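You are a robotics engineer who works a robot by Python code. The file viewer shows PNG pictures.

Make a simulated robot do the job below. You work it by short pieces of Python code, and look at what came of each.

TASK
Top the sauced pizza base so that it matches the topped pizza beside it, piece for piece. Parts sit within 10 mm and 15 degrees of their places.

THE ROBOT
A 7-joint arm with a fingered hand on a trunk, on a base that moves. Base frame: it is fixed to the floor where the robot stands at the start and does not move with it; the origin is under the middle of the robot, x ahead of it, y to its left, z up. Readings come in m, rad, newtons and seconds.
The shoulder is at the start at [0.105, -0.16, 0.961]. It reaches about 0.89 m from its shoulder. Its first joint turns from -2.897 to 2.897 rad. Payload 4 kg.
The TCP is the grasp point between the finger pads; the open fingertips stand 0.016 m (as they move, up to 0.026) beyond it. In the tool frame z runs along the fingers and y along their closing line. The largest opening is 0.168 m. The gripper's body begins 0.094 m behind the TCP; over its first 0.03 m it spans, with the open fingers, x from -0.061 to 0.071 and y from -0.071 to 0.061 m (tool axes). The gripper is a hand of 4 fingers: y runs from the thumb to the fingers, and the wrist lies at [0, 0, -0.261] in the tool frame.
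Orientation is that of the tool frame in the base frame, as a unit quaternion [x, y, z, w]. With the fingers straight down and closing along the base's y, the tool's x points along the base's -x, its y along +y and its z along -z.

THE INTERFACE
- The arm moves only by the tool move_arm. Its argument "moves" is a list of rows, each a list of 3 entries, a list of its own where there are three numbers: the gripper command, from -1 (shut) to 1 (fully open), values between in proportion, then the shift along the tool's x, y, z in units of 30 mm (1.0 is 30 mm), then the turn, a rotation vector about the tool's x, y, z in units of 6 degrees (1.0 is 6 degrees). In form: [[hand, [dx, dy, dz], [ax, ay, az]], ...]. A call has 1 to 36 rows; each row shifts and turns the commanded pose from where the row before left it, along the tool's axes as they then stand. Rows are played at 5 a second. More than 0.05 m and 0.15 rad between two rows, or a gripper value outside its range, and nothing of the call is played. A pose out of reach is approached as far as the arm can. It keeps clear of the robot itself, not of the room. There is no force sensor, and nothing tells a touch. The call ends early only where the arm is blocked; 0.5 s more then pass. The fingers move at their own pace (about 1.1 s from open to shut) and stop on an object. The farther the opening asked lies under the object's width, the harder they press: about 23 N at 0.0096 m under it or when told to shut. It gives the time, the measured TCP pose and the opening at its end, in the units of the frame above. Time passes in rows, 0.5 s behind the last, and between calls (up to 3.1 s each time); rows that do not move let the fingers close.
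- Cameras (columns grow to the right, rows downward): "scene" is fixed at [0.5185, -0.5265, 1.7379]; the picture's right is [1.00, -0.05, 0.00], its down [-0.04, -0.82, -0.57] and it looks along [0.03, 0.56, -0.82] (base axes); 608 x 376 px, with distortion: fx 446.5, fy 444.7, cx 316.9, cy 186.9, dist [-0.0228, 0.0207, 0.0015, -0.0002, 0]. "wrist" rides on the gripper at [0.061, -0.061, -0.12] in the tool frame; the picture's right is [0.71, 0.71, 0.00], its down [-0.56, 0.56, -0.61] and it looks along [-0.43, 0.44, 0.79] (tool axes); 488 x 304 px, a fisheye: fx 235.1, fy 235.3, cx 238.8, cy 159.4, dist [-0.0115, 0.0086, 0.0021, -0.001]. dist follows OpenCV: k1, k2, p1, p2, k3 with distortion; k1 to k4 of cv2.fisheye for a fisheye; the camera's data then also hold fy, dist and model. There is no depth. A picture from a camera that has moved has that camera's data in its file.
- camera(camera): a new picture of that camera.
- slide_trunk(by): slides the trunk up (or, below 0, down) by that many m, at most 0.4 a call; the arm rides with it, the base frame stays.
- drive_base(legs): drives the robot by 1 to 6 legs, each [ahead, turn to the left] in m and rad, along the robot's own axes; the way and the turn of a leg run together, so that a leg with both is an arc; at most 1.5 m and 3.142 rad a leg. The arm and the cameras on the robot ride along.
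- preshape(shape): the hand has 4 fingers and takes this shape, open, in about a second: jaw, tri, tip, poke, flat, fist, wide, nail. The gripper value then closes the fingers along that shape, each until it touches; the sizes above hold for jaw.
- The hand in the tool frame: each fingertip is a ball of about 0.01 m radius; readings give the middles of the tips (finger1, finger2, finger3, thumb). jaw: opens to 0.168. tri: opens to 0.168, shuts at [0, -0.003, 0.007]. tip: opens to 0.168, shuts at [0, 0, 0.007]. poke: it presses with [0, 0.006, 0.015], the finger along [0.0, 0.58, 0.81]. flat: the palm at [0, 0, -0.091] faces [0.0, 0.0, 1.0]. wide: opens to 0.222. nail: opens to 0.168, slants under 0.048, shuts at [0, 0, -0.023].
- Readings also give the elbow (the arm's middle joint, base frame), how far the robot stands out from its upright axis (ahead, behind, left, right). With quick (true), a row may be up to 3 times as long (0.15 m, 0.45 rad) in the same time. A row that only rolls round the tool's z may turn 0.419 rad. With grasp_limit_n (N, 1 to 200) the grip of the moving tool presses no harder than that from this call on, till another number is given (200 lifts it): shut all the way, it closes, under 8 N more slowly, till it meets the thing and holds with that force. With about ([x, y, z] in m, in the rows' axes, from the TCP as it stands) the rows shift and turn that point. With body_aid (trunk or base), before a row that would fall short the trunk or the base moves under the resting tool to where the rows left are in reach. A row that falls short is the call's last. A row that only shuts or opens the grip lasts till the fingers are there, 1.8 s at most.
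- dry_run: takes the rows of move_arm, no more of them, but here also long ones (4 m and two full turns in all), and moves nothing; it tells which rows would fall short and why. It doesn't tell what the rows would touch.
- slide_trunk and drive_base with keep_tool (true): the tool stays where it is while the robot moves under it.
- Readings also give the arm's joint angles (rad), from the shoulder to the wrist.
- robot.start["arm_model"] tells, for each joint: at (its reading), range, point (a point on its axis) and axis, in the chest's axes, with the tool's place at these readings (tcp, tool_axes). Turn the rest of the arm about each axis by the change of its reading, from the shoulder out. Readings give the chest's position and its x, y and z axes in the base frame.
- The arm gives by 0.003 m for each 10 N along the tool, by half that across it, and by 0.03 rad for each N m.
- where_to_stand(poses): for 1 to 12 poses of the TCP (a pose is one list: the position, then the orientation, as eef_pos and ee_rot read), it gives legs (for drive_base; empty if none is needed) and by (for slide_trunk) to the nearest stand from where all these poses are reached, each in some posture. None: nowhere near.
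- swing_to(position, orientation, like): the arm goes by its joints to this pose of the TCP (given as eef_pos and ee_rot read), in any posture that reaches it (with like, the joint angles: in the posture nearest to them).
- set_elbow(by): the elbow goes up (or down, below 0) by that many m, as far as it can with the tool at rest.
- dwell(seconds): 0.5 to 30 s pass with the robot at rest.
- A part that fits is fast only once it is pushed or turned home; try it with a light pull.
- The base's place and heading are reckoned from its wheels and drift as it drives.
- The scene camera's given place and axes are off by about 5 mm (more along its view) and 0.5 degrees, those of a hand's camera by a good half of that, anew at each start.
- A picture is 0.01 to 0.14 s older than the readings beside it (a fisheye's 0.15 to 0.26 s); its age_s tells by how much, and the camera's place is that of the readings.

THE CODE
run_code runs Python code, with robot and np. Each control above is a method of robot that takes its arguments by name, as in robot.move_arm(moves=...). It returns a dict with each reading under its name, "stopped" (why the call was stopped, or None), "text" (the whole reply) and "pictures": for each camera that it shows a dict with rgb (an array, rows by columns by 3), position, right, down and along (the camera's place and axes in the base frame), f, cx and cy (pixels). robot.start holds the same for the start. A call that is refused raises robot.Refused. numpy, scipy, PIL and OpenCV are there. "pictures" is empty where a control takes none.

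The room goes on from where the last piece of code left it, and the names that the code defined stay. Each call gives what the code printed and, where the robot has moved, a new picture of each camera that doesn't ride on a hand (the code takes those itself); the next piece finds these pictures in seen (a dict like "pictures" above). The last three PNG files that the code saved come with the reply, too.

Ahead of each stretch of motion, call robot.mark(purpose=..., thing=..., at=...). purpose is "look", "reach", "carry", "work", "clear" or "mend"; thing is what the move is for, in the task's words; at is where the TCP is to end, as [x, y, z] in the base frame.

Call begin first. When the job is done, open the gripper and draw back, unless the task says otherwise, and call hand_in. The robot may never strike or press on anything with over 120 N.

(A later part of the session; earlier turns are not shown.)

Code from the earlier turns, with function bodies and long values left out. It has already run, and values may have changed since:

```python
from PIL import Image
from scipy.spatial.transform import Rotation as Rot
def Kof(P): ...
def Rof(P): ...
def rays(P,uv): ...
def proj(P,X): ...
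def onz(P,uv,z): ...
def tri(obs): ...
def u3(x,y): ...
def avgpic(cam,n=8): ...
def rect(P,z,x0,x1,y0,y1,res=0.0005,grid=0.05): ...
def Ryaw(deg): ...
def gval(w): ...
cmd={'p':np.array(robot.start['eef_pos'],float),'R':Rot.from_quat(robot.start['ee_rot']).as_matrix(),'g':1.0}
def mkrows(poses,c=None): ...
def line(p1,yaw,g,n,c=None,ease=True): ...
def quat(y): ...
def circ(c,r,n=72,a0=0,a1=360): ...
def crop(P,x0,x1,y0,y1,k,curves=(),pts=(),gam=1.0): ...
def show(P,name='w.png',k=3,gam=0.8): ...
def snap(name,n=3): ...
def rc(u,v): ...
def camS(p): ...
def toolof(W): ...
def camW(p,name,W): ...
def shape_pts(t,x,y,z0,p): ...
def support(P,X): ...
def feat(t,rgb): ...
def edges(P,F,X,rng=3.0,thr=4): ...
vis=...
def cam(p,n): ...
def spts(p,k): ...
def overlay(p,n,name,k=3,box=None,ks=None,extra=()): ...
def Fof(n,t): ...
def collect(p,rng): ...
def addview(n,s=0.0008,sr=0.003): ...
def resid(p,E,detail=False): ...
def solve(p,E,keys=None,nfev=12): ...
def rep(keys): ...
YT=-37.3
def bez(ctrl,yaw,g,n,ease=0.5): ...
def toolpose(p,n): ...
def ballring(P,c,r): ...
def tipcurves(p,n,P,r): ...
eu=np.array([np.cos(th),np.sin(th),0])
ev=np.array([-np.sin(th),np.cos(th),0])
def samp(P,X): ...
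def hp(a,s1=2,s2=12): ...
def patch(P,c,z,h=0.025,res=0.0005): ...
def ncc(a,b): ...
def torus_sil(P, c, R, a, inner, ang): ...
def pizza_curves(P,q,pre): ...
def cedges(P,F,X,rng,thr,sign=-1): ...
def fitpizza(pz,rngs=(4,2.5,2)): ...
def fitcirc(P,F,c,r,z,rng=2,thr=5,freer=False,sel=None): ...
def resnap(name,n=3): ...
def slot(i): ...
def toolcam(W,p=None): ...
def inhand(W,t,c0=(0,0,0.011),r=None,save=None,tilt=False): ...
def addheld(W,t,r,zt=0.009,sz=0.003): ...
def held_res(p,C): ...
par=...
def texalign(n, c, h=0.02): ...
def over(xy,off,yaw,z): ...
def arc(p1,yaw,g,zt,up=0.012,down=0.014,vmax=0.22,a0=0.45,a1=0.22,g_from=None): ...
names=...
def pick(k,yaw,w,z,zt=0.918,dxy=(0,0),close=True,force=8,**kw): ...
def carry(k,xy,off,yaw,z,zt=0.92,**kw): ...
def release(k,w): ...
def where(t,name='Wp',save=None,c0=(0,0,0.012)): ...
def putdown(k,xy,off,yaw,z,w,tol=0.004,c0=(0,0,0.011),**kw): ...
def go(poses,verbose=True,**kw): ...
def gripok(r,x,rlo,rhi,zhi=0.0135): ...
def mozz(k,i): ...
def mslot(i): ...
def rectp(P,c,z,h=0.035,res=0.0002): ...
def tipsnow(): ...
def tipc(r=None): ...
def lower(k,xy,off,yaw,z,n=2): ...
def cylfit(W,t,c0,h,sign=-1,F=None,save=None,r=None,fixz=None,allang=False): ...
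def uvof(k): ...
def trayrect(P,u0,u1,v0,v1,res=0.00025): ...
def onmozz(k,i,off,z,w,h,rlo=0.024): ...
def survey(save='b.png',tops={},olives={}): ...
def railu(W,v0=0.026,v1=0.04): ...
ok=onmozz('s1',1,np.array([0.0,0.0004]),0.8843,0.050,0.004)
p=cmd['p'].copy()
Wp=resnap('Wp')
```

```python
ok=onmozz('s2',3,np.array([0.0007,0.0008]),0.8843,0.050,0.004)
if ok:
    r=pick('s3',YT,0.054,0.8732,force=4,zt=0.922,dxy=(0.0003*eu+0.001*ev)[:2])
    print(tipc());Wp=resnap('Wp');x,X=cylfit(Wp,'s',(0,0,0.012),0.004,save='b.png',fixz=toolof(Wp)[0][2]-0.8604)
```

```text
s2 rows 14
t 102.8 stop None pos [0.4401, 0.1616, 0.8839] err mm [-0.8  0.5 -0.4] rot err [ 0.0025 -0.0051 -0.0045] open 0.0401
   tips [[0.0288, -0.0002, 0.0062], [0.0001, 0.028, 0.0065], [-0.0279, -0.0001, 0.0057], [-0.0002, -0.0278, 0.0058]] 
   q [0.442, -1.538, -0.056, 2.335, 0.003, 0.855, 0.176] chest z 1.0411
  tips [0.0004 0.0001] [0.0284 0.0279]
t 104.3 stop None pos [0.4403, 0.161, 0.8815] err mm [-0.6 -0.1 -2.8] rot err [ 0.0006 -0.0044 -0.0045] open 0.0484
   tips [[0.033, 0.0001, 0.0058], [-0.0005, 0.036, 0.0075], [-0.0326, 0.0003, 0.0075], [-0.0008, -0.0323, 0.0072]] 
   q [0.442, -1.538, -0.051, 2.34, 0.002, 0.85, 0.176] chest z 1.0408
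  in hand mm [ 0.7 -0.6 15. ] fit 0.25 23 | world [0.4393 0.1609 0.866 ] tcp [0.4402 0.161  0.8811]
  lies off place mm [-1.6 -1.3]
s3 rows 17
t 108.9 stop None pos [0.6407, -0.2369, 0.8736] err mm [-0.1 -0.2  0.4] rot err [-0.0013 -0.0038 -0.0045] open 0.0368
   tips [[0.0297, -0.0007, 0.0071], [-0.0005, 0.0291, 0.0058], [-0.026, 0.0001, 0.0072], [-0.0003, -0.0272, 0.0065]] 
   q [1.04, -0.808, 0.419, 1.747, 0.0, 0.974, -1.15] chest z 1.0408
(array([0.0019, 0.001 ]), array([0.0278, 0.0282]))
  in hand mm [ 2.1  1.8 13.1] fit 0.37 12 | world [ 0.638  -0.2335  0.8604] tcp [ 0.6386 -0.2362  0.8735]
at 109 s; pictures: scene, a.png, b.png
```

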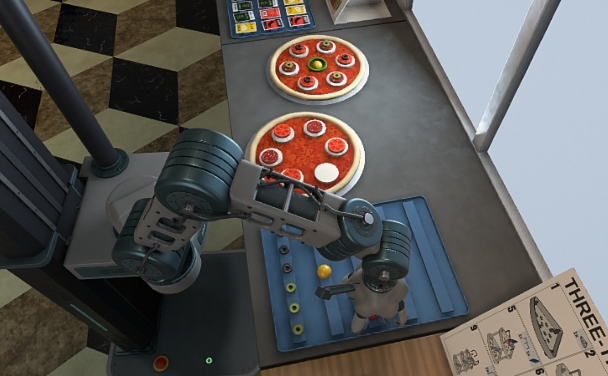

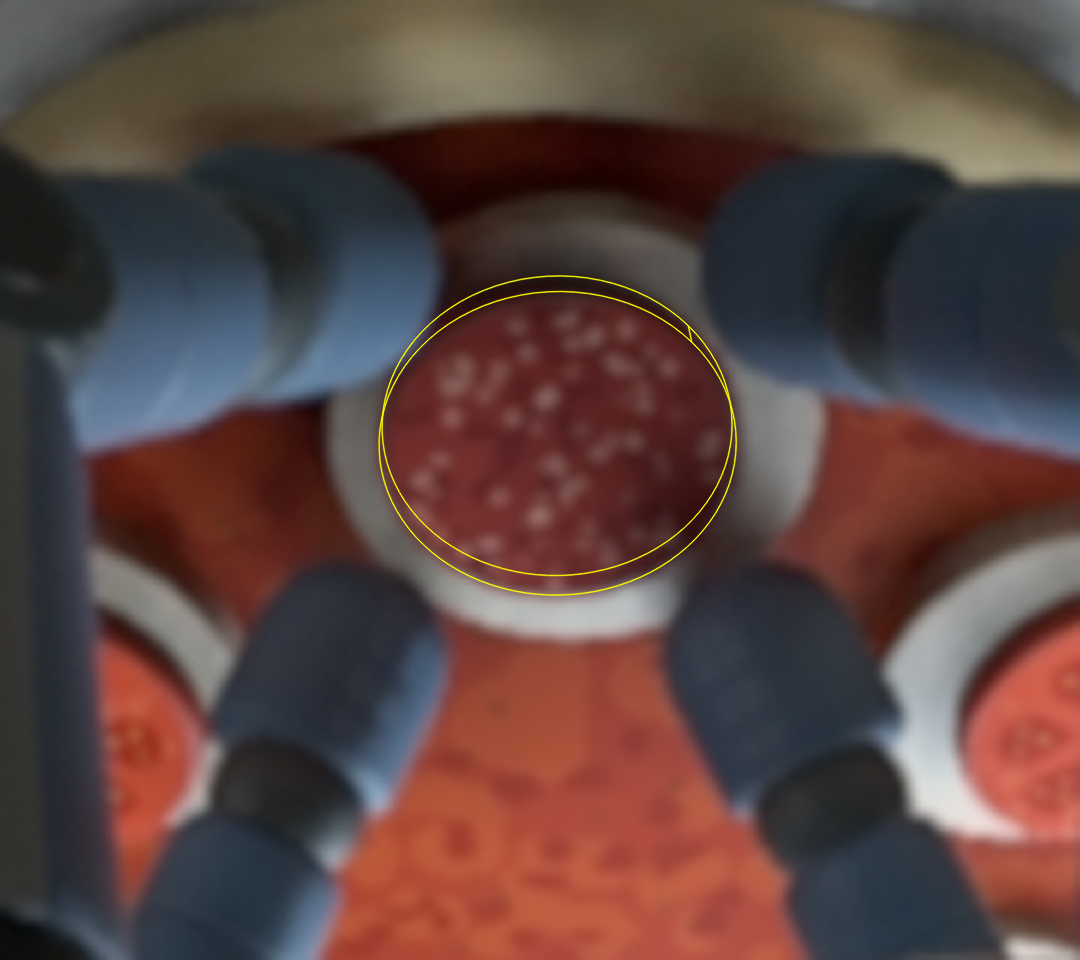

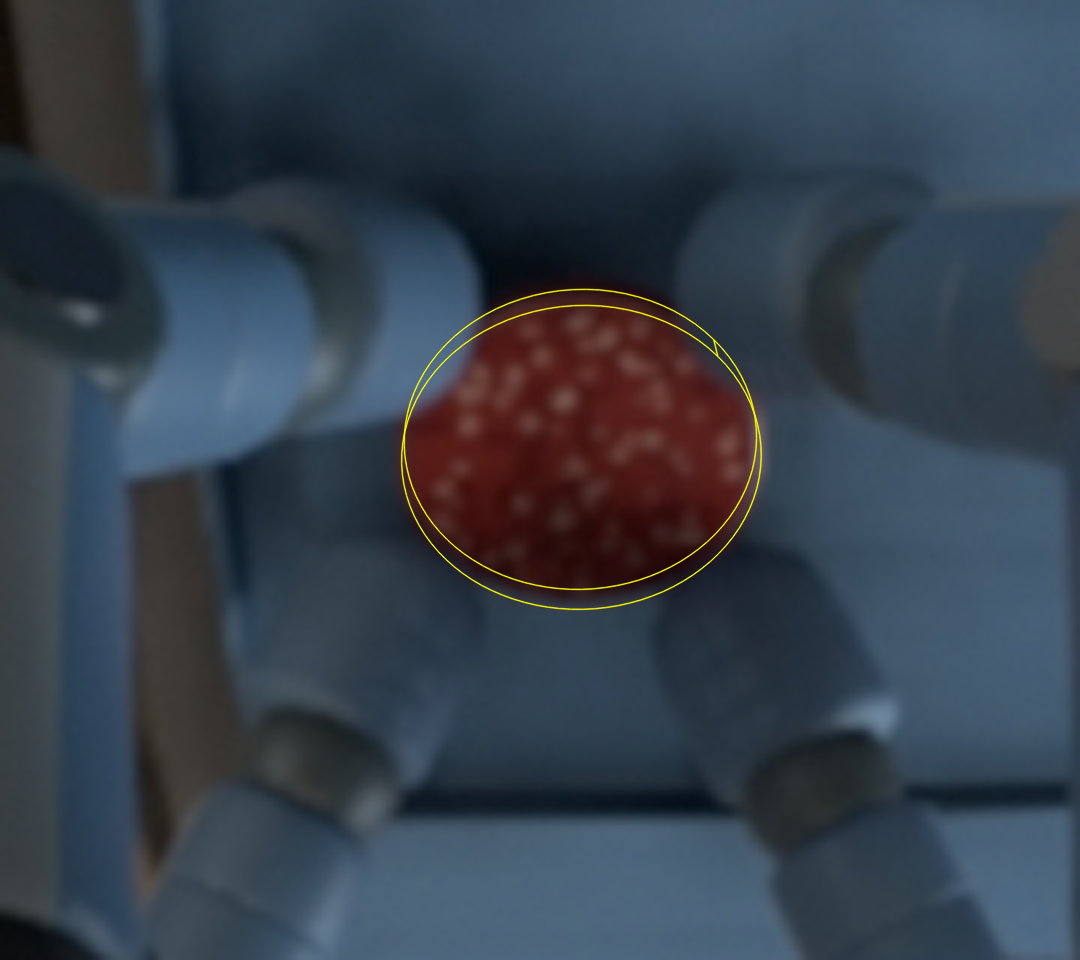

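```python
robot.mark(purpose='carry',thing='salami slice',at=[*slot(5).round(4).tolist(),0.885])
p=cmd['p'].copy()
r=go([(p+[0,0,dz],cmd['R'],-1.0) for dz in (0.002,0.007,0.014)])
print(tipc());Wp=resnap('Wp');x,X=cylfit(Wp,'s',(0.002,0.001,0.013),0.004,save='a.png')
```

```text
t 110.0 stop None pos [0.6389, -0.2373, 0.8864] err mm [-1.9 -0.6 -0.8] rot err [-0.0013 -0.0038 -0.0045] open 0.0284
   tips [[0.0231, 0.0, 0.0049], [0.0004, 0.0234, 0.0066], [-0.0188, -0.0006, 0.0063], [-0.0009, -0.0215, 0.0055]] 
   q [1.037, -0.803, 0.394, 1.737, 0.0, 1.011, -1.152] chest z 1.0408
(array([0.0021, 0.001 ]), array([0.0209, 0.0224]))
  in hand mm [ 6.7 -3.  13. ] fit 0.0 3 | world [ 0.6326 -0.2339  0.8732] tcp [ 0.6397 -0.2356  0.8862]
at 110 s; pictures: scene, a.png
```

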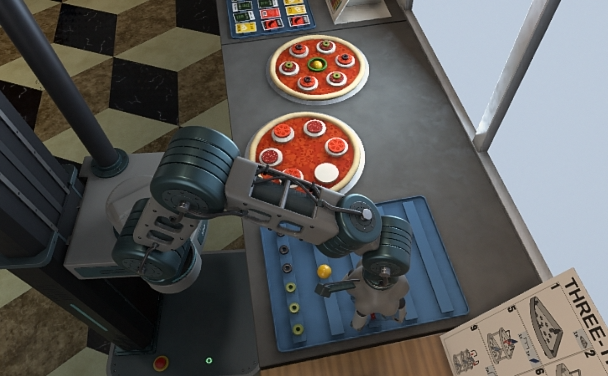

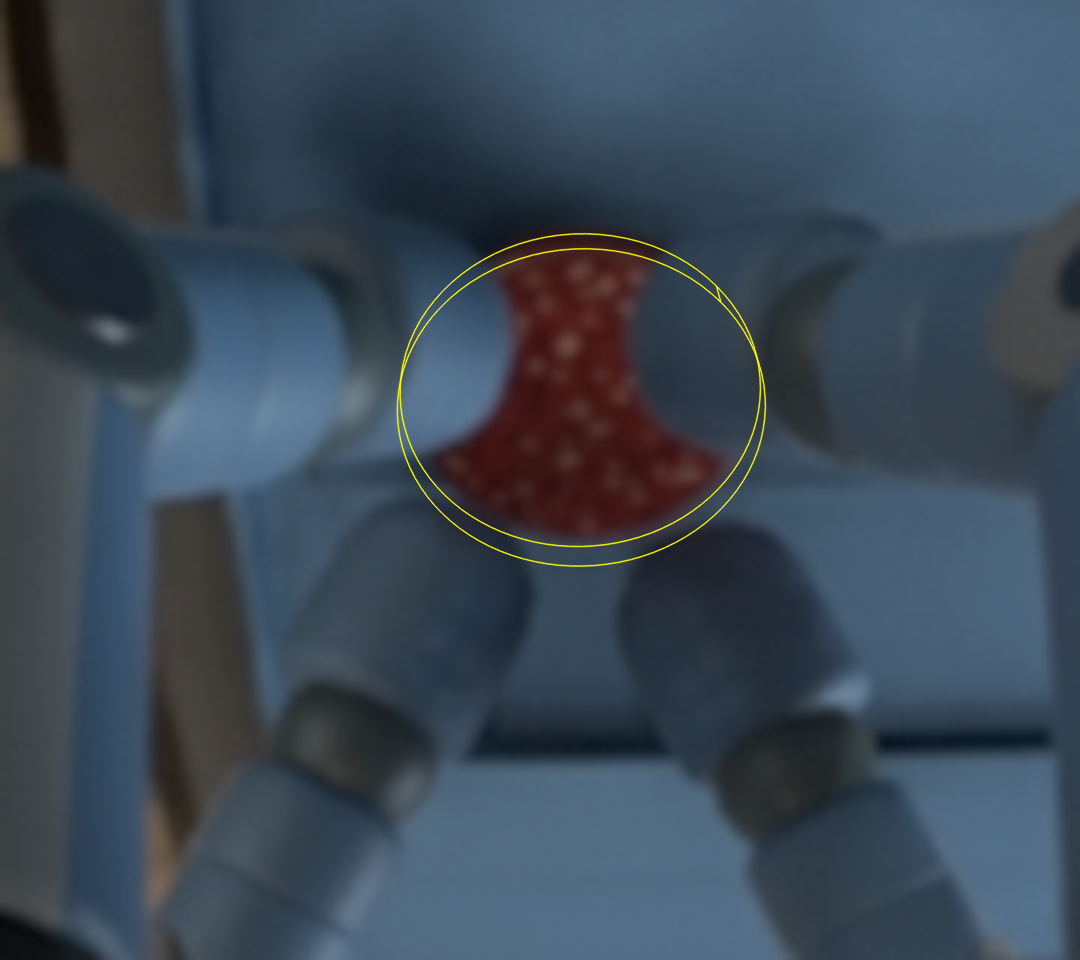

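```python
Wp=resnap('Wp');print(tipsnow());x,X=cylfit(Wp,'s',(0.002,0.001,0.026),0.004,save='a.png',fixz=toolof(Wp)[0][2]-0.8604,allang=False);print(par['s3x'],par['s3y'],cmd['p'])
```

```text
[[ 16.3  -1.5   8.2]
 [ -0.   13.4   8.2]
 [-10.1  -1.5   8.2]
 [  0.8 -13.6   8.2]]
  in hand mm [ 4.   1.5 25.7] fit 0.07 7 | world [ 0.6376 -0.232   0.8604] tcp [ 0.6398 -0.2356  0.8861]
0.640684264047098 -0.23769557335373434 [ 0.6408 -0.2367  0.8872]
at 111 s; pictures: scene, a.png
```

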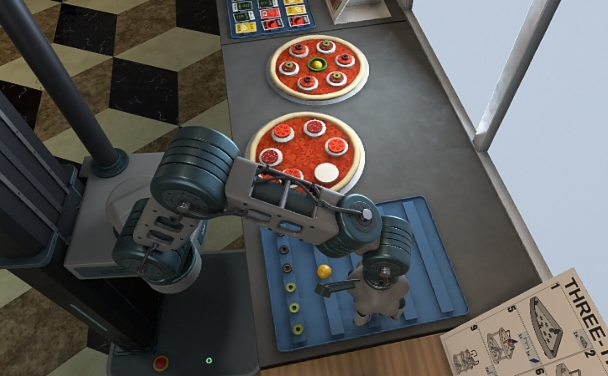

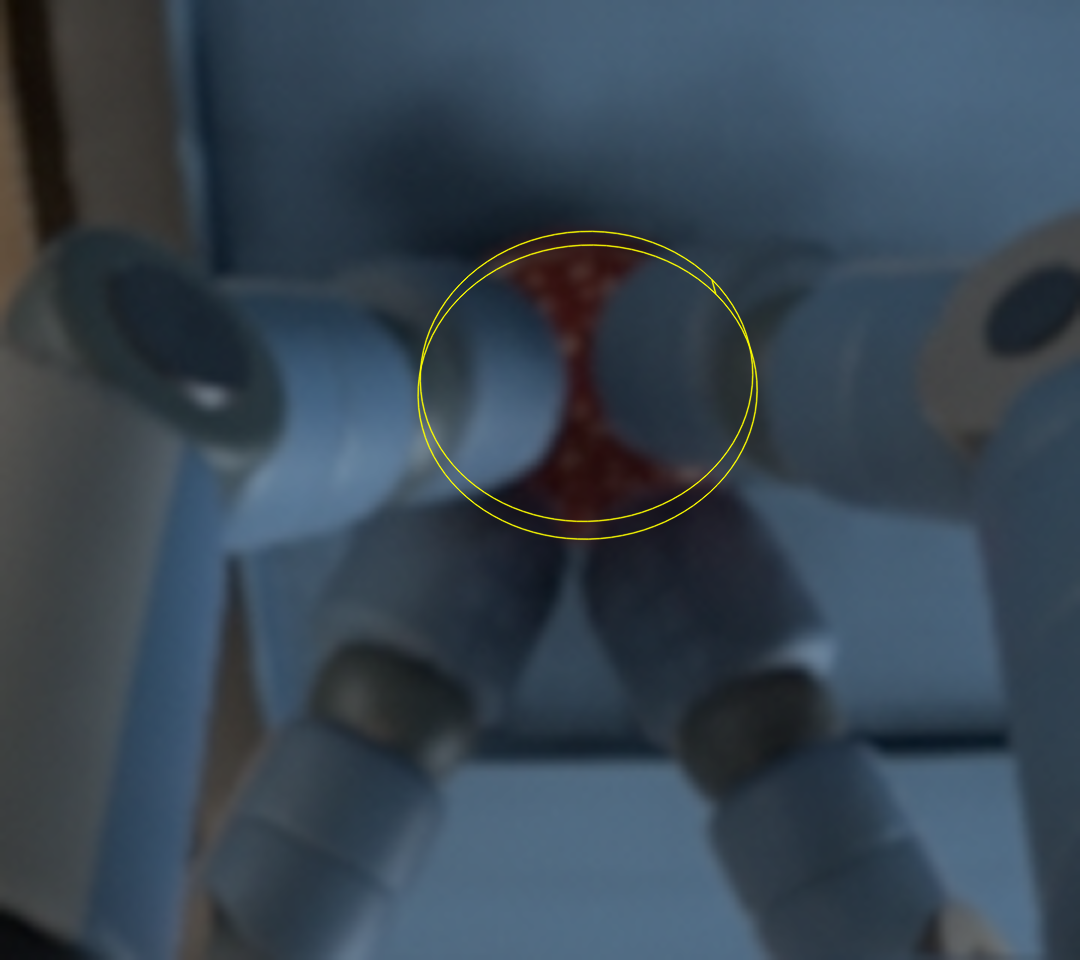

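```python
p=cmd['p'].copy();R=cmd['R'];b=p+0.003*ev-0.0005*eu;b[2]=0.8710;g=gval(0.055)
robot.mark(purpose='mend',thing='salami slice',at=b.round(4).tolist())
a=np.array([b[0],b[1],p[2]])
r=go([(p,R,g),(a+[0,0,-0.004],R,g),(b+[0,0,0.004],R,g),(b,R,g),(b,R,g),(b,R,-1.0)],grasp_limit_n=4)
print(tipc());Wp=resnap('Wp');x,X=cylfit(Wp,'s',(0,0,0.012),0.004,save='b.png',fixz=toolof(Wp)[0][2]-0.8604)
```

```text
t 113.0 stop None pos [0.6402, -0.2343, 0.8725] err mm [ 0.2 -0.5  1.5] rot err [-0.0013 -0.0038 -0.0045] open 0.04
   tips [[0.0304, 0.0005, 0.0075], [0.0007, 0.0294, 0.0077], [-0.0298, -0.0004, 0.0076], [-0.0001, -0.0289, 0.007]] 
   q [1.035, -0.806, 0.419, 1.756, 0.0, 0.965, -1.147] chest z 1.0409
(array([0.0003, 0.0003]), array([0.0301, 0.0291]))
  in hand mm [ 1.9 -0.9 11. ] fit 0.19 12 | world [ 0.637  -0.2328  0.8604] tcp [ 0.639  -0.2332  0.8714]
at 113 s; pictures: scene, b.png
```

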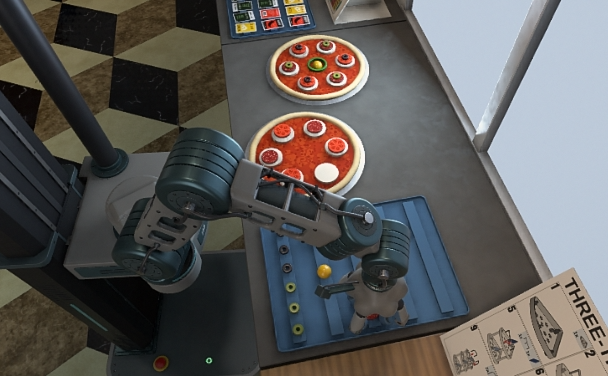

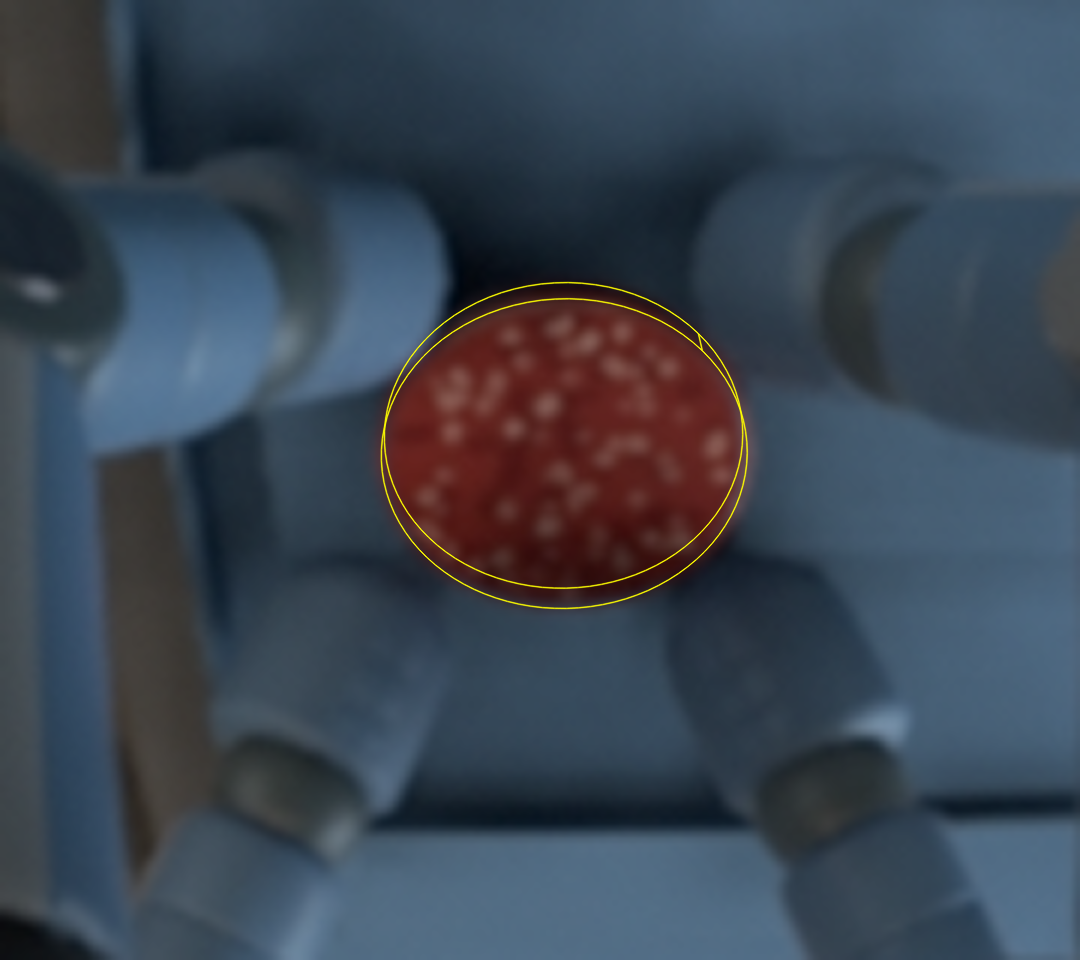

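```python
robot.mark(purpose='carry',thing='salami slice',at=[*slot(5).round(4).tolist(),0.885])
p=cmd['p'].copy()
r=go([(p+[0,0,dz],cmd['R'],-1.0) for dz in (0.0008,0.002,0.006,0.014)])
c,rad=tipc();print(c,rad);Wp=resnap('Wp');x,X=cylfit(Wp,'s',(0,0,0.012),0.004,save='b.png')
if rad.min()>0.0275 and x[2]<0.016: onmozz('s3',5,c+[0.0005,0.0003],0.8850,0.050,0.004)
```

```text
t 114.3 stop None pos [0.6388, -0.2344, 0.8837] err mm [-1.2 -0.6 -1.3] rot err [-0.0013 -0.0038 -0.0045] open 0.0391
   tips [[0.027, 0.0, 0.0058], [0.0, 0.0291, 0.0057], [-0.0289, -0.0002, 0.0058], [-0.0003, -0.0278, 0.006]] 
   q [1.075, -0.857, 0.414, 1.717, 0.0, 1.009, -1.136] chest z 1.0407
[-0.0009  0.0007] [0.0279 0.0284]
  in hand mm [-0.8  2.2 14. ] fit 0.22 12 | world [ 0.6411 -0.2331  0.8695] tcp [ 0.639  -0.2344  0.8835]
s3 rows 13
t 117.1 stop None pos [0.5724, 0.1079, 0.8842] err mm [-1.   0.6 -0.8] rot err [-0.0044 -0.0006 -0.0026] open 0.0395
   tips [[0.027, 0.0, 0.0058], [0.0, 0.0291, 0.0057], [-0.029, 0.0001, 0.0064], [0.0, -0.0271, 0.0062]] 
   q [0.634, -1.292, 0.215, 2.004, 0.003, 0.923, -0.262] chest z 1.0409
  tips [-0.001  0.001] [0.028  0.0281]
t 118.4 stop None pos [0.5739, 0.1063, 0.8845] err mm [ 0.5 -1.  -0.5] rot err [-0.0025 -0.0013 -0.0026] open 0.0498
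   tips [[0.0336, 0.0003, 0.0064], [0.0007, 0.0342, 0.0072], [-0.034, 0.0002, 0.0076], [-0.0004, -0.0348, 0.0056]] 
   q [0.635, -1.293, 0.215, 2.009, 0.002, 0.918, -0.262] chest z 1.0407
  in hand mm [ 1.   1.2 16.3] fit 0.09 24 | world [0.5734 0.1097 0.8678] tcp [0.5735 0.1082 0.8841]
  lies off place mm [-0.9  2. ]
at 118 s; pictures: scene, b.png, a.png
```

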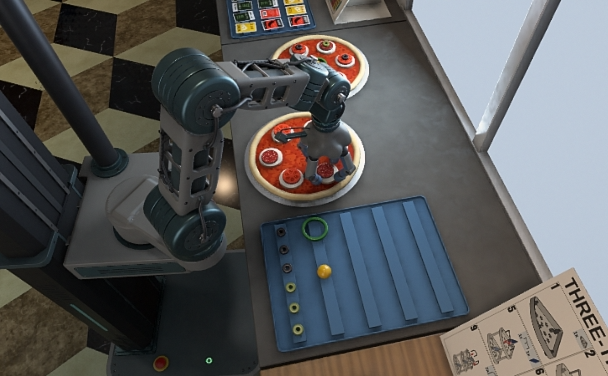

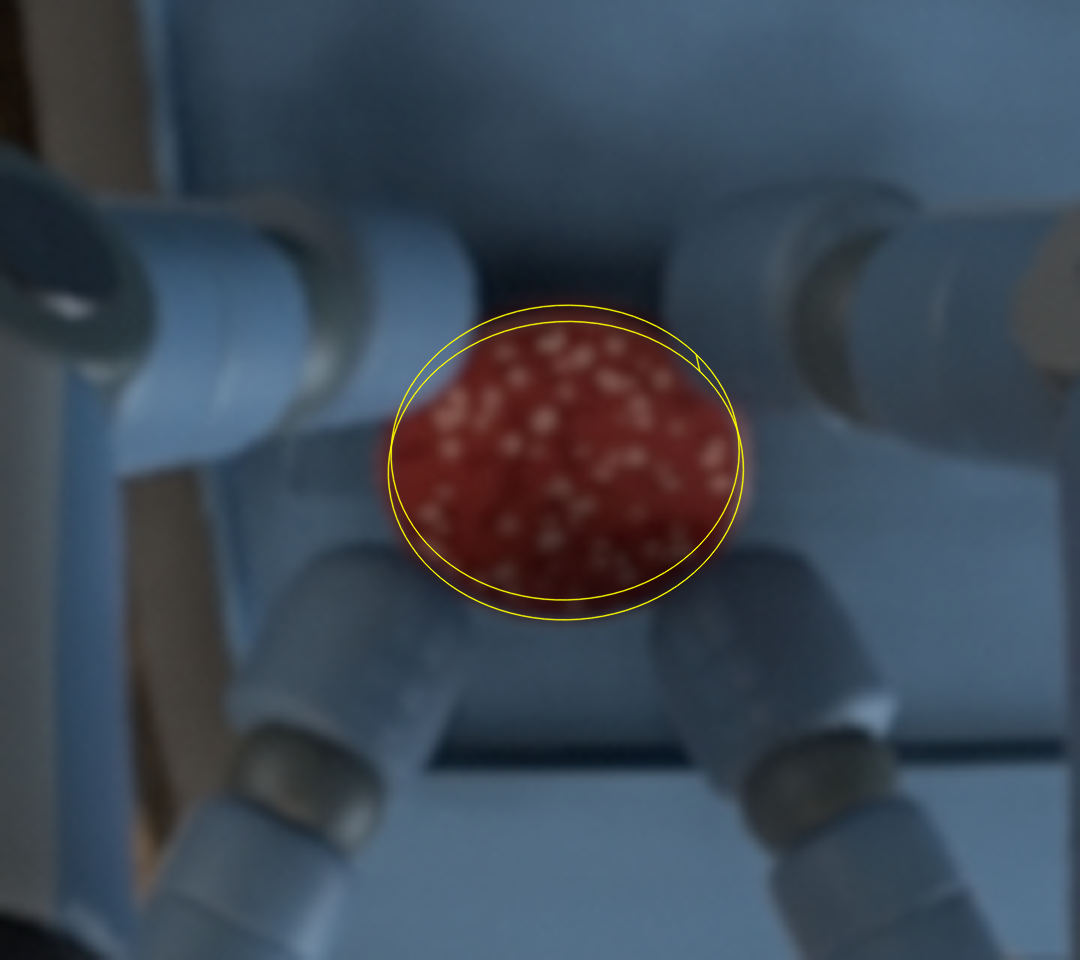

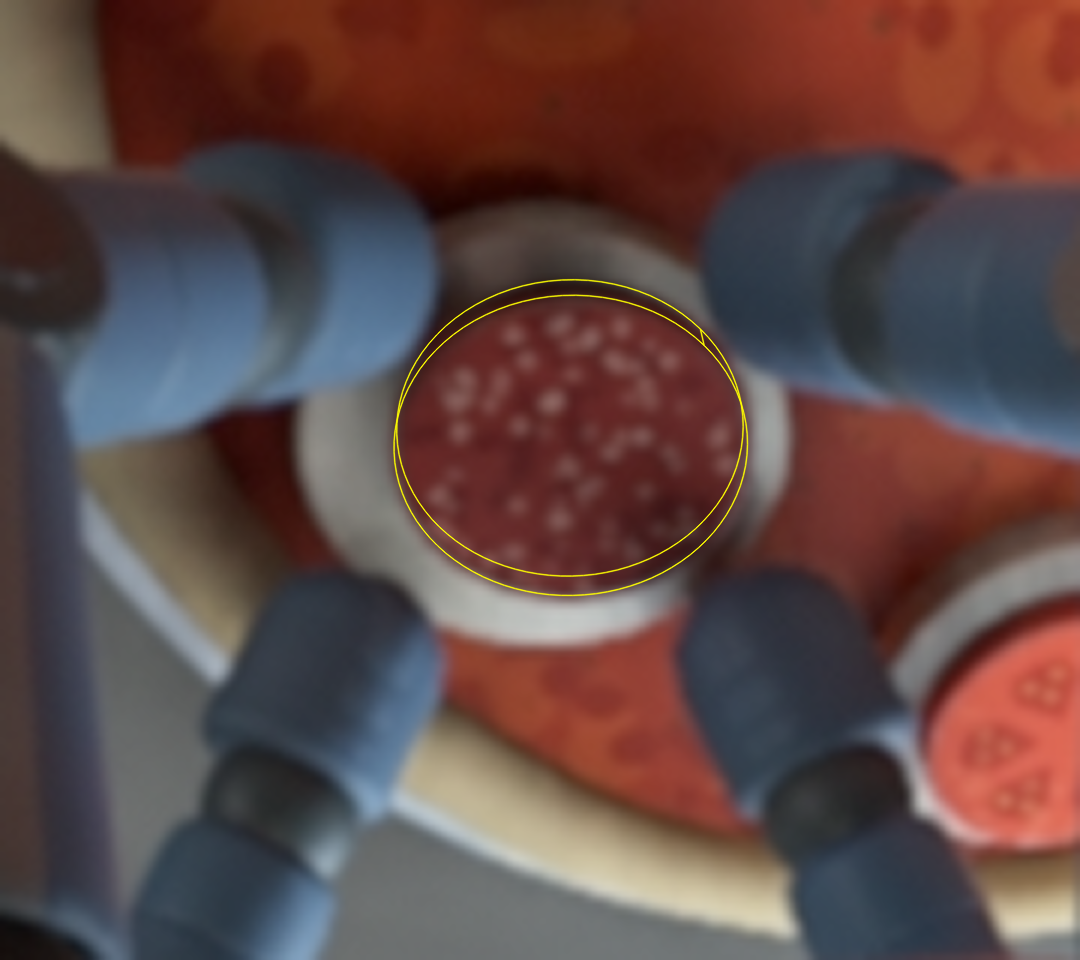

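```python
YP=-82.3
yel=np.array([par['yelx'],par['yely']])
robot.mark(purpose='reach',thing=names['y'],at=[*yel.round(4).tolist(),0.87])
p0=cmd['p'].copy();p1=np.array([yel[0],yel[1]+0.012,0.925])
ps=bez([p0,p0+[0,0,0.06],p0+[0,-0.05,0.06],p1+[0,0.05,0.015],p1],YP,1.0,9,ease=0.6)
ps[0]=(ps[0][0],cmd['R'],cmd['g']);ps[1]=(ps[1][0],cmd['R']@Rot.from_rotvec(Rot.from_matrix(cmd['R'].T@ps[1][1]).as_rotvec()*0.8).as_matrix(),cmd['g']+0.1)
rows,_=mkrows(ps);print(np.array([[*p,g] for p,R,g in ps]),[round(np.linalg.norm(r[2])*6,1) for r in rows])
r=go(ps)
r=robot.preshape(shape='tip');last=r;print(r['text']);cmd['g']=1.0
```

```text
[[ 0.5733  0.1051  0.9026 -0.4048]
 [ 0.5725  0.0895  0.924  -0.3048]
 [ 0.5699  0.0579  0.9354  0.0011]
 [ 0.5661  0.0203  0.939   0.1965]
 [ 0.562  -0.0188  0.9388  0.3988]
 [ 0.558  -0.0565  0.9367  0.5942]
 [ 0.5547 -0.0901  0.9332  0.7688]
 [ 0.5526 -0.1168  0.9291  0.9087]
 [ 0.552  -0.1341  0.925   1.    ]] [np.float64(0.0), np.float64(5.9), np.float64(7.1), np.float64(6.3), np.float64(6.5), np.float64(6.3), np.float64(5.6), np.float64(4.5), np.float64(2.9)]
t 120.7 stop None pos [0.5513, -0.1346, 0.9241] err mm [-0.7 -0.5 -0.9] rot err [ 0.0002 -0.0028 -0.0056] open 0.168
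   tips [[0.0947, -0.0005, 0.0073], [0.0001, 0.0938, 0.0071], [-0.0939, 0.0005, 0.006], [-0.0007, -0.0926, 0.0068]] 
   q [1.002, -1.028, -0.021, 2.143, 0.002, 1.018, -0.105] chest z 1.0408
time_s: 121.6
eef_pos: [0.5512, -0.1343, 0.9242]
ee_rot: [0.66, 0.751, -0.001, 0.002]
opening: 0.1681
shape: tip
fingertips: [[0.1201, -0.0001, -0.01], [0.0, 0.0934, 0.0072], [-0.1202, -0.0001, -0.0094], [0.0003, -0.0939, 0.0072]]
joint angles: [1.0, -1.031, -0.023, 2.145, 0.005, 1.018, -0.105]
elbow: [0.2882, -0.1394, 1.3038]
trunk travel left (down, up): [-0.525, 0.065]
robot x, y, heading: [0.1092, -0.0005, 0.002]
stands out: [0.548, 0.255, 0.267, 0.267]
chest position: [0.1095, -0.0002, 1.0408]
chest axes: [[1.0, -0.0019, 0.0], [0.0019, 1.0, 0.0], [0.0, 0.0, 1.0]]
at 122 s; pictures: scene
```

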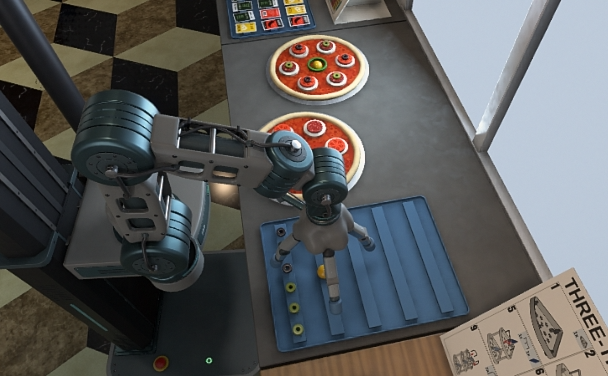

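```python
W10=resnap('W10');vis['W10']=['yel'];overlay(par,'W10','a.png',3,ks=['yel','ring','k1','k2','k3','g1','g2','g3'])
_=survey(tops={0:'t',4:'t',2:'t',1:'s',3:'s',5:'s'})
```

```text
noise 1.0823385883350134
slot 0 mozz [0.3 1.8] fit 0.24/67 | t [0.1 0.5] fit 0.09/18
slot 1 mozz [0.4 1.8] fit 0.02/72 | s [0.  2.5] fit 0.11/24
slot 2 mozz [-0.6 -0.5] fit 0.75/56 | t [-0.7  0. ] fit 0.25/10
slot 3 mozz [-2.4  5.4] fit 0.29/23 | s [-5.9  3.2] fit 0.26/4
slot 4 mozz [ 5.9 -1.9] fit 0.38/12 | t [0.5 0.4] fit 0.08/3
slot 5 mozz [5.4 0.9] fit 0.58/39 | s [ 7.2 -4.1] fit 0.17/9
at 122 s; pictures: a.png, b.png
```

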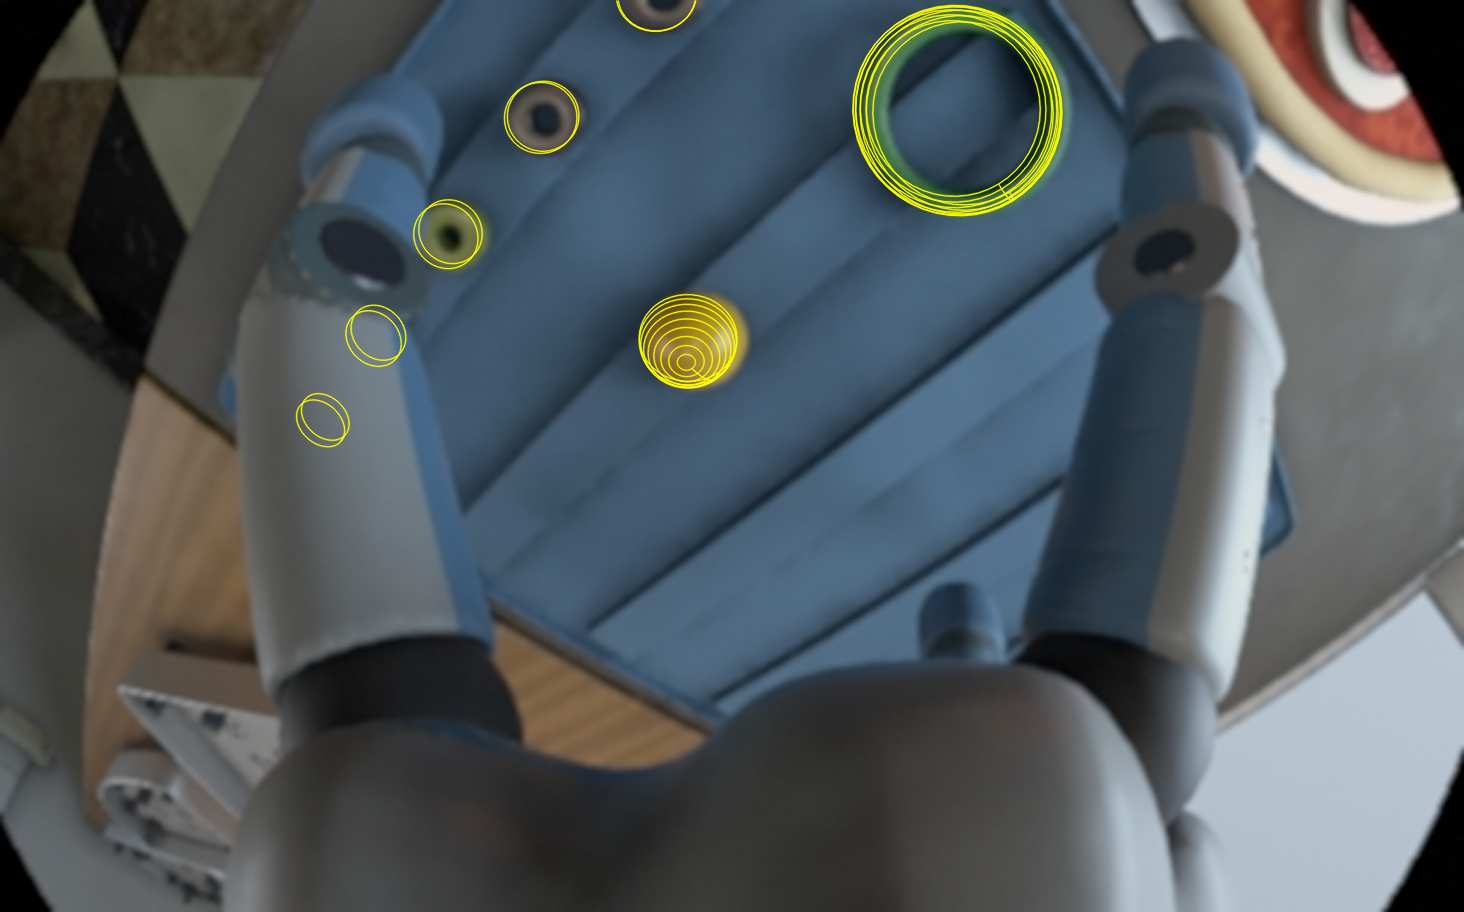

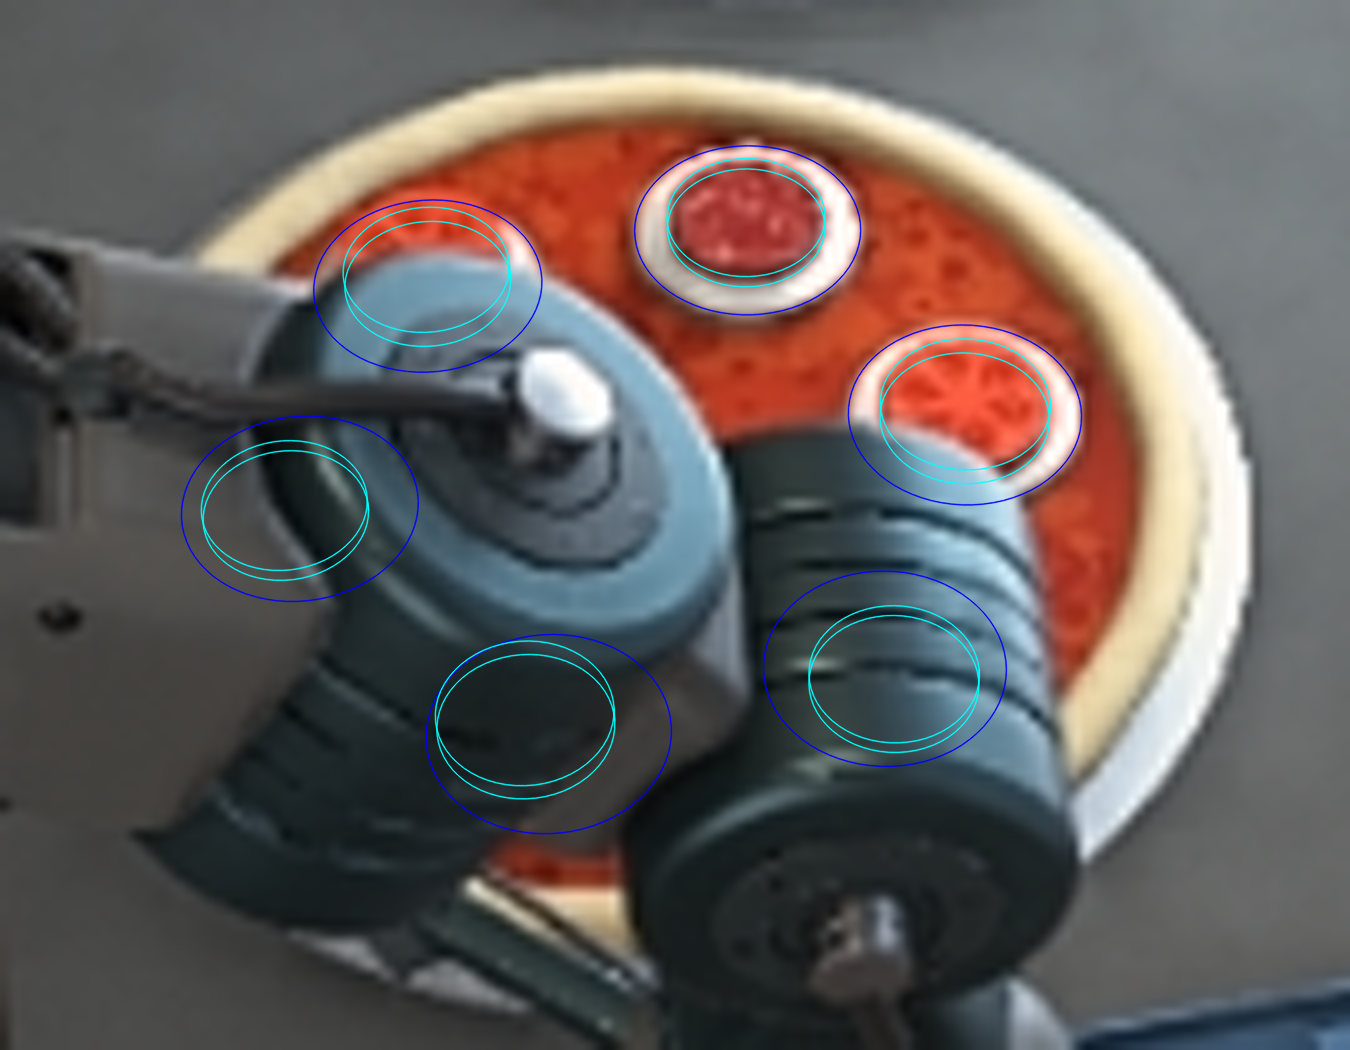

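```python
vis['W10']=['yel','ring','k3','g1']
par_old=dict(par)
for rng in (5,2.5):
    E=collect(par,rng);par2,sd=solve(par if rng==5 else par2,E);par=par2
rep(['zr','C0','C1','C2','C3','C4','C5']+['W10_%d'%i for i in range(6)]+['yelx','yely','ry','hy','ringx','ringy','rr','hr','k1x','k1y','g3x','g3y','rg','hg'])
print({k:round(par_old[k]*1000,1) for k in ('yelx','yely','ringx','ringy','k1x','k1y','g3x','g3y')})
new=dict(par);par=par_old;addview('W10')
# the fan-shaped shelf on the wooden table
print(tri([(cam(par,'W0'),u3(170,72)),(cam(par,'W1'),u3(268,-40))]))
print(tri([(cam(par,'W0'),u3(210,320)),(cam(par,'W1'),u3(264,207)),(cam(par,'W2'),u3(112,176))]))
print(tri([(cam(par,'W0'),u3(167,145)),(cam(par,'W1'),u3(232,8))]))
Image.fromarray(rect(cam(par,'W0'),0.85,0.35,0.9,-0.7,-0.15,0.0006)).save('a.png')
Image.fromarray(rect(cam(par,'W1'),0.85,0.35,0.9,-0.7,-0.15,0.0006)).save('b.png')
Image.fromarray(crop(W10,120,370,0,150,6,gam=0.7)).save('c.png')
```

```text
zr 857.0±1.7, C0 -2.8±0.7, C1 -2.2±0.7, C2 -0.9±1.6, C3 -2.7±1.7, C4 3.2±1.7, C5 -0.6±2.4, W10_0 -0.7±0.6, W10_1 -0.9±0.6, W10_2 -0.2±0.4, W10_3 -0.5±2.7, W10_4 -1.1±2.9, W10_5 -2.7±1.9, yelx 552.9±0.7, yely -145.9±0.7, ry 14.9±0.1, hy 13.5±1.1, ringx 539.9±0.7, ringy -43.8±0.7, rr 29.5±0.2, hr 8.0±1.2, k1x 463.8±0.7, k1y -46.5±0.8, g3x 493.0±0.8, g3y -265.2±0.7, rg 10.0±0.1, hg 4.3±0.6
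{'yelx': np.float64(552.0), 'yely': np.float64(-146.1), 'ringx': np.float64(538.7), 'ringy': np.float64(-43.9), 'k1x': np.float64(462.6), 'k1y': np.float64(-46.4), 'g3x': np.float64(492.2), 'g3y': np.float64(-265.4)}
(array([ 0.5173, -0.5439,  0.8391]), [np.float64(0.012805537840474068), np.float64(0.012805537840473924)])
(array([ 0.6324, -0.4164,  0.8735]), [np.float64(0.007552306545630687), np.float64(0.009192205716993168), np.float64(0.016693602113447364)])
(array([ 0.5473, -0.5172,  0.8682]), [np.float64(0.0008523967310655219), np.float64(0.0008523967310657895)])
at 122 s; pictures: a.png, b.png, c.png
```

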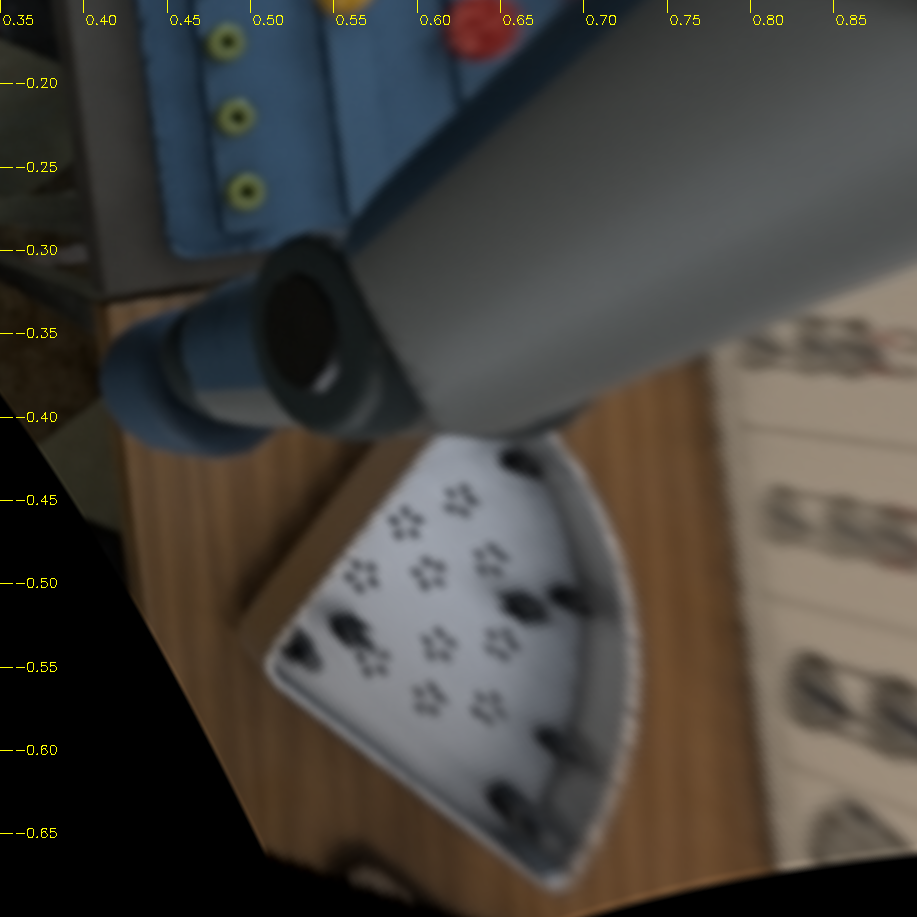

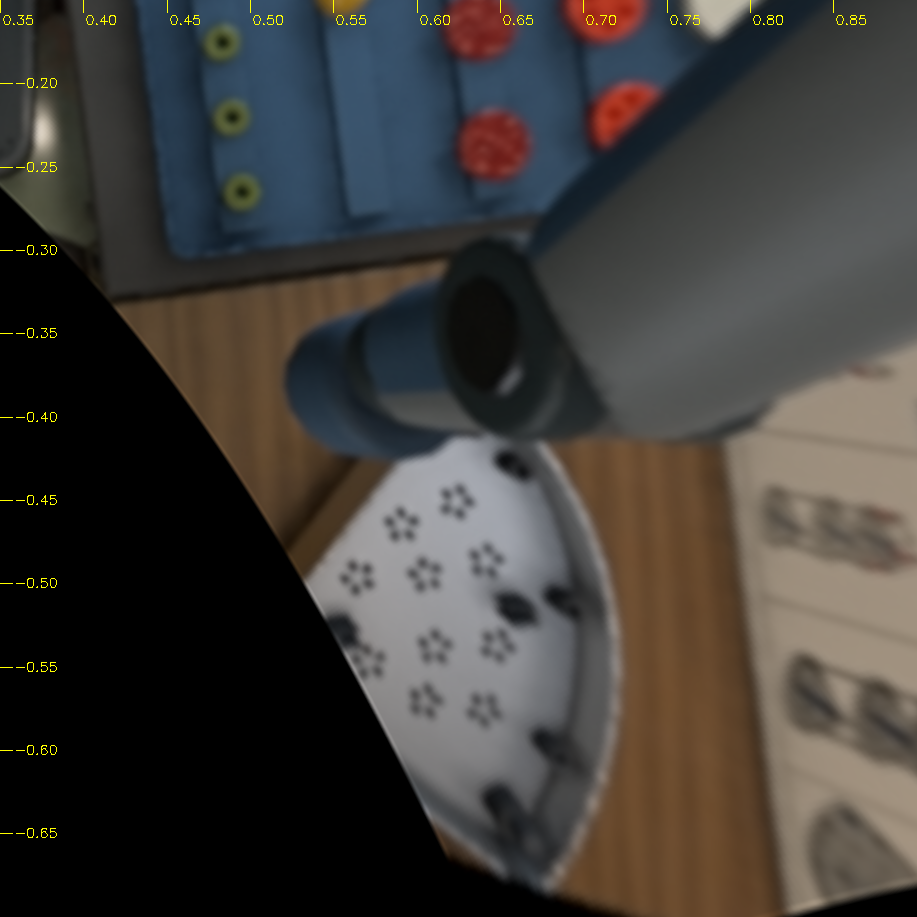

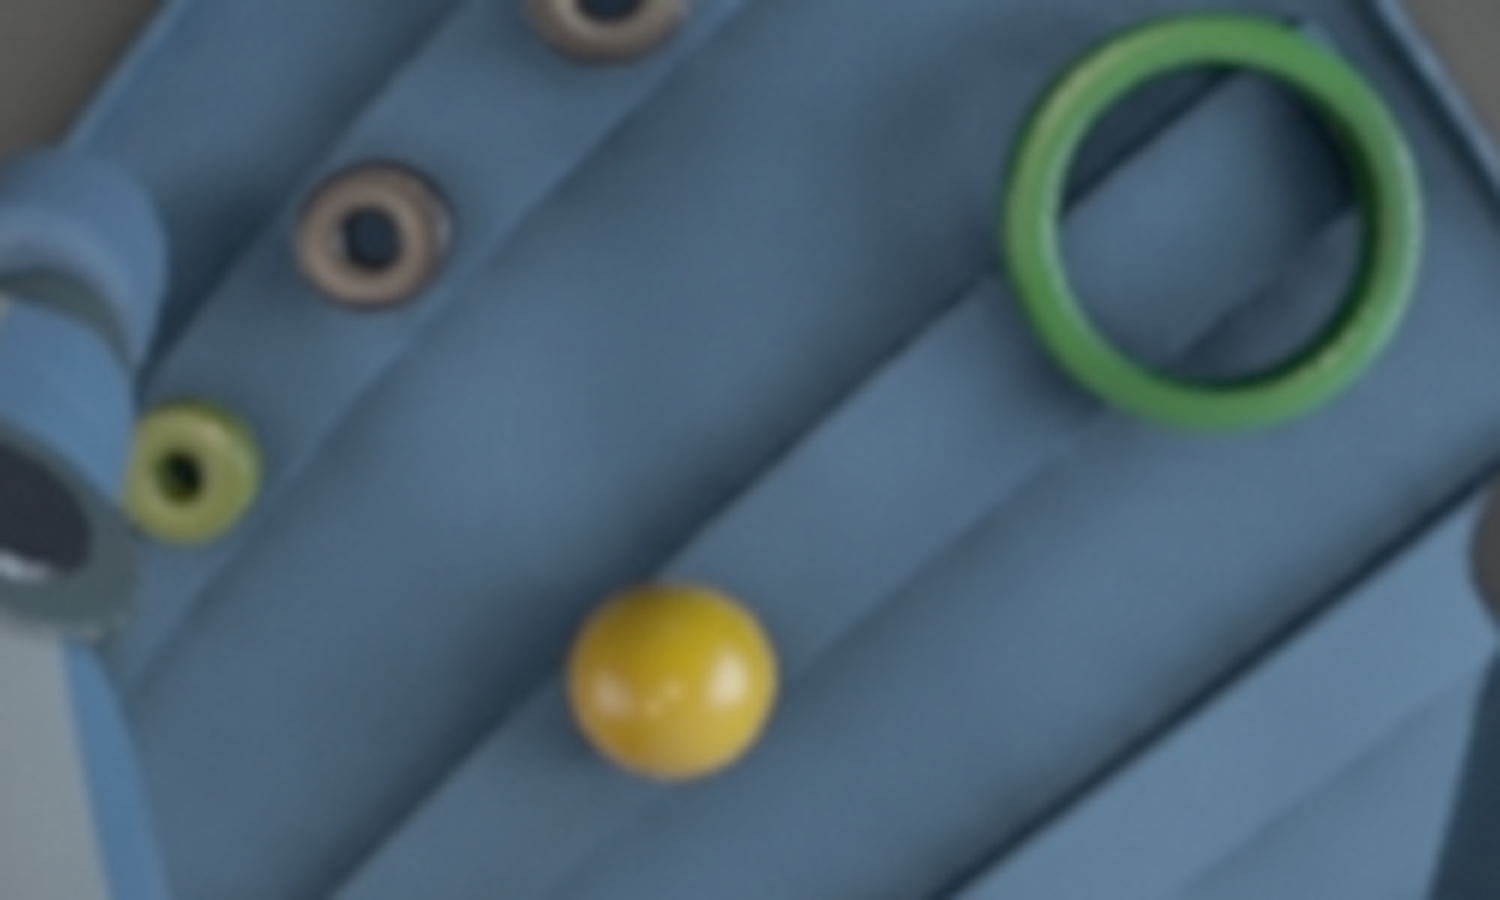

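```python
parS=dict(par)   # keeps the scene camera and pizza fit together
par=new
def camS(p=None,_f=camS): return _f(parS)
tgt=np.array([par['yelx']+0.001,par['yely']+0.001,0.8703])
robot.mark(purpose='reach',thing=names['y'],at=tgt.round(4).tolist())
p0=cmd['p'].copy()
ps=bez([p0,[tgt[0],tgt[1],p0[2]-0.012],tgt],YP,gval(0.044),6,ease=0.7)
gs=np.interp(np.arange(1,7),[0,4,6],[1,gval(0.044),gval(0.044)])
ps=[(p,R,g) for (p,R,_),g in zip(ps,gs)]
r=go(ps)
```

```text
t 123.3 stop None pos [0.553, -0.1454, 0.8712] err mm [-0.9 -0.5  0.9] rot err [-0.0028 -0.0002 -0.0056] open 0.0627
   tips [[0.1242, -0.0002, -0.0124], [0.0005, 0.0411, 0.0071], [-0.1241, 0.0001, -0.012], [-0.0002, -0.0404, 0.0074]] 
   q [1.073, -1.086, 0.124, 2.18, 0.005, 0.838, -0.122] chest z 1.0409
at 123 s; pictures: scene
```

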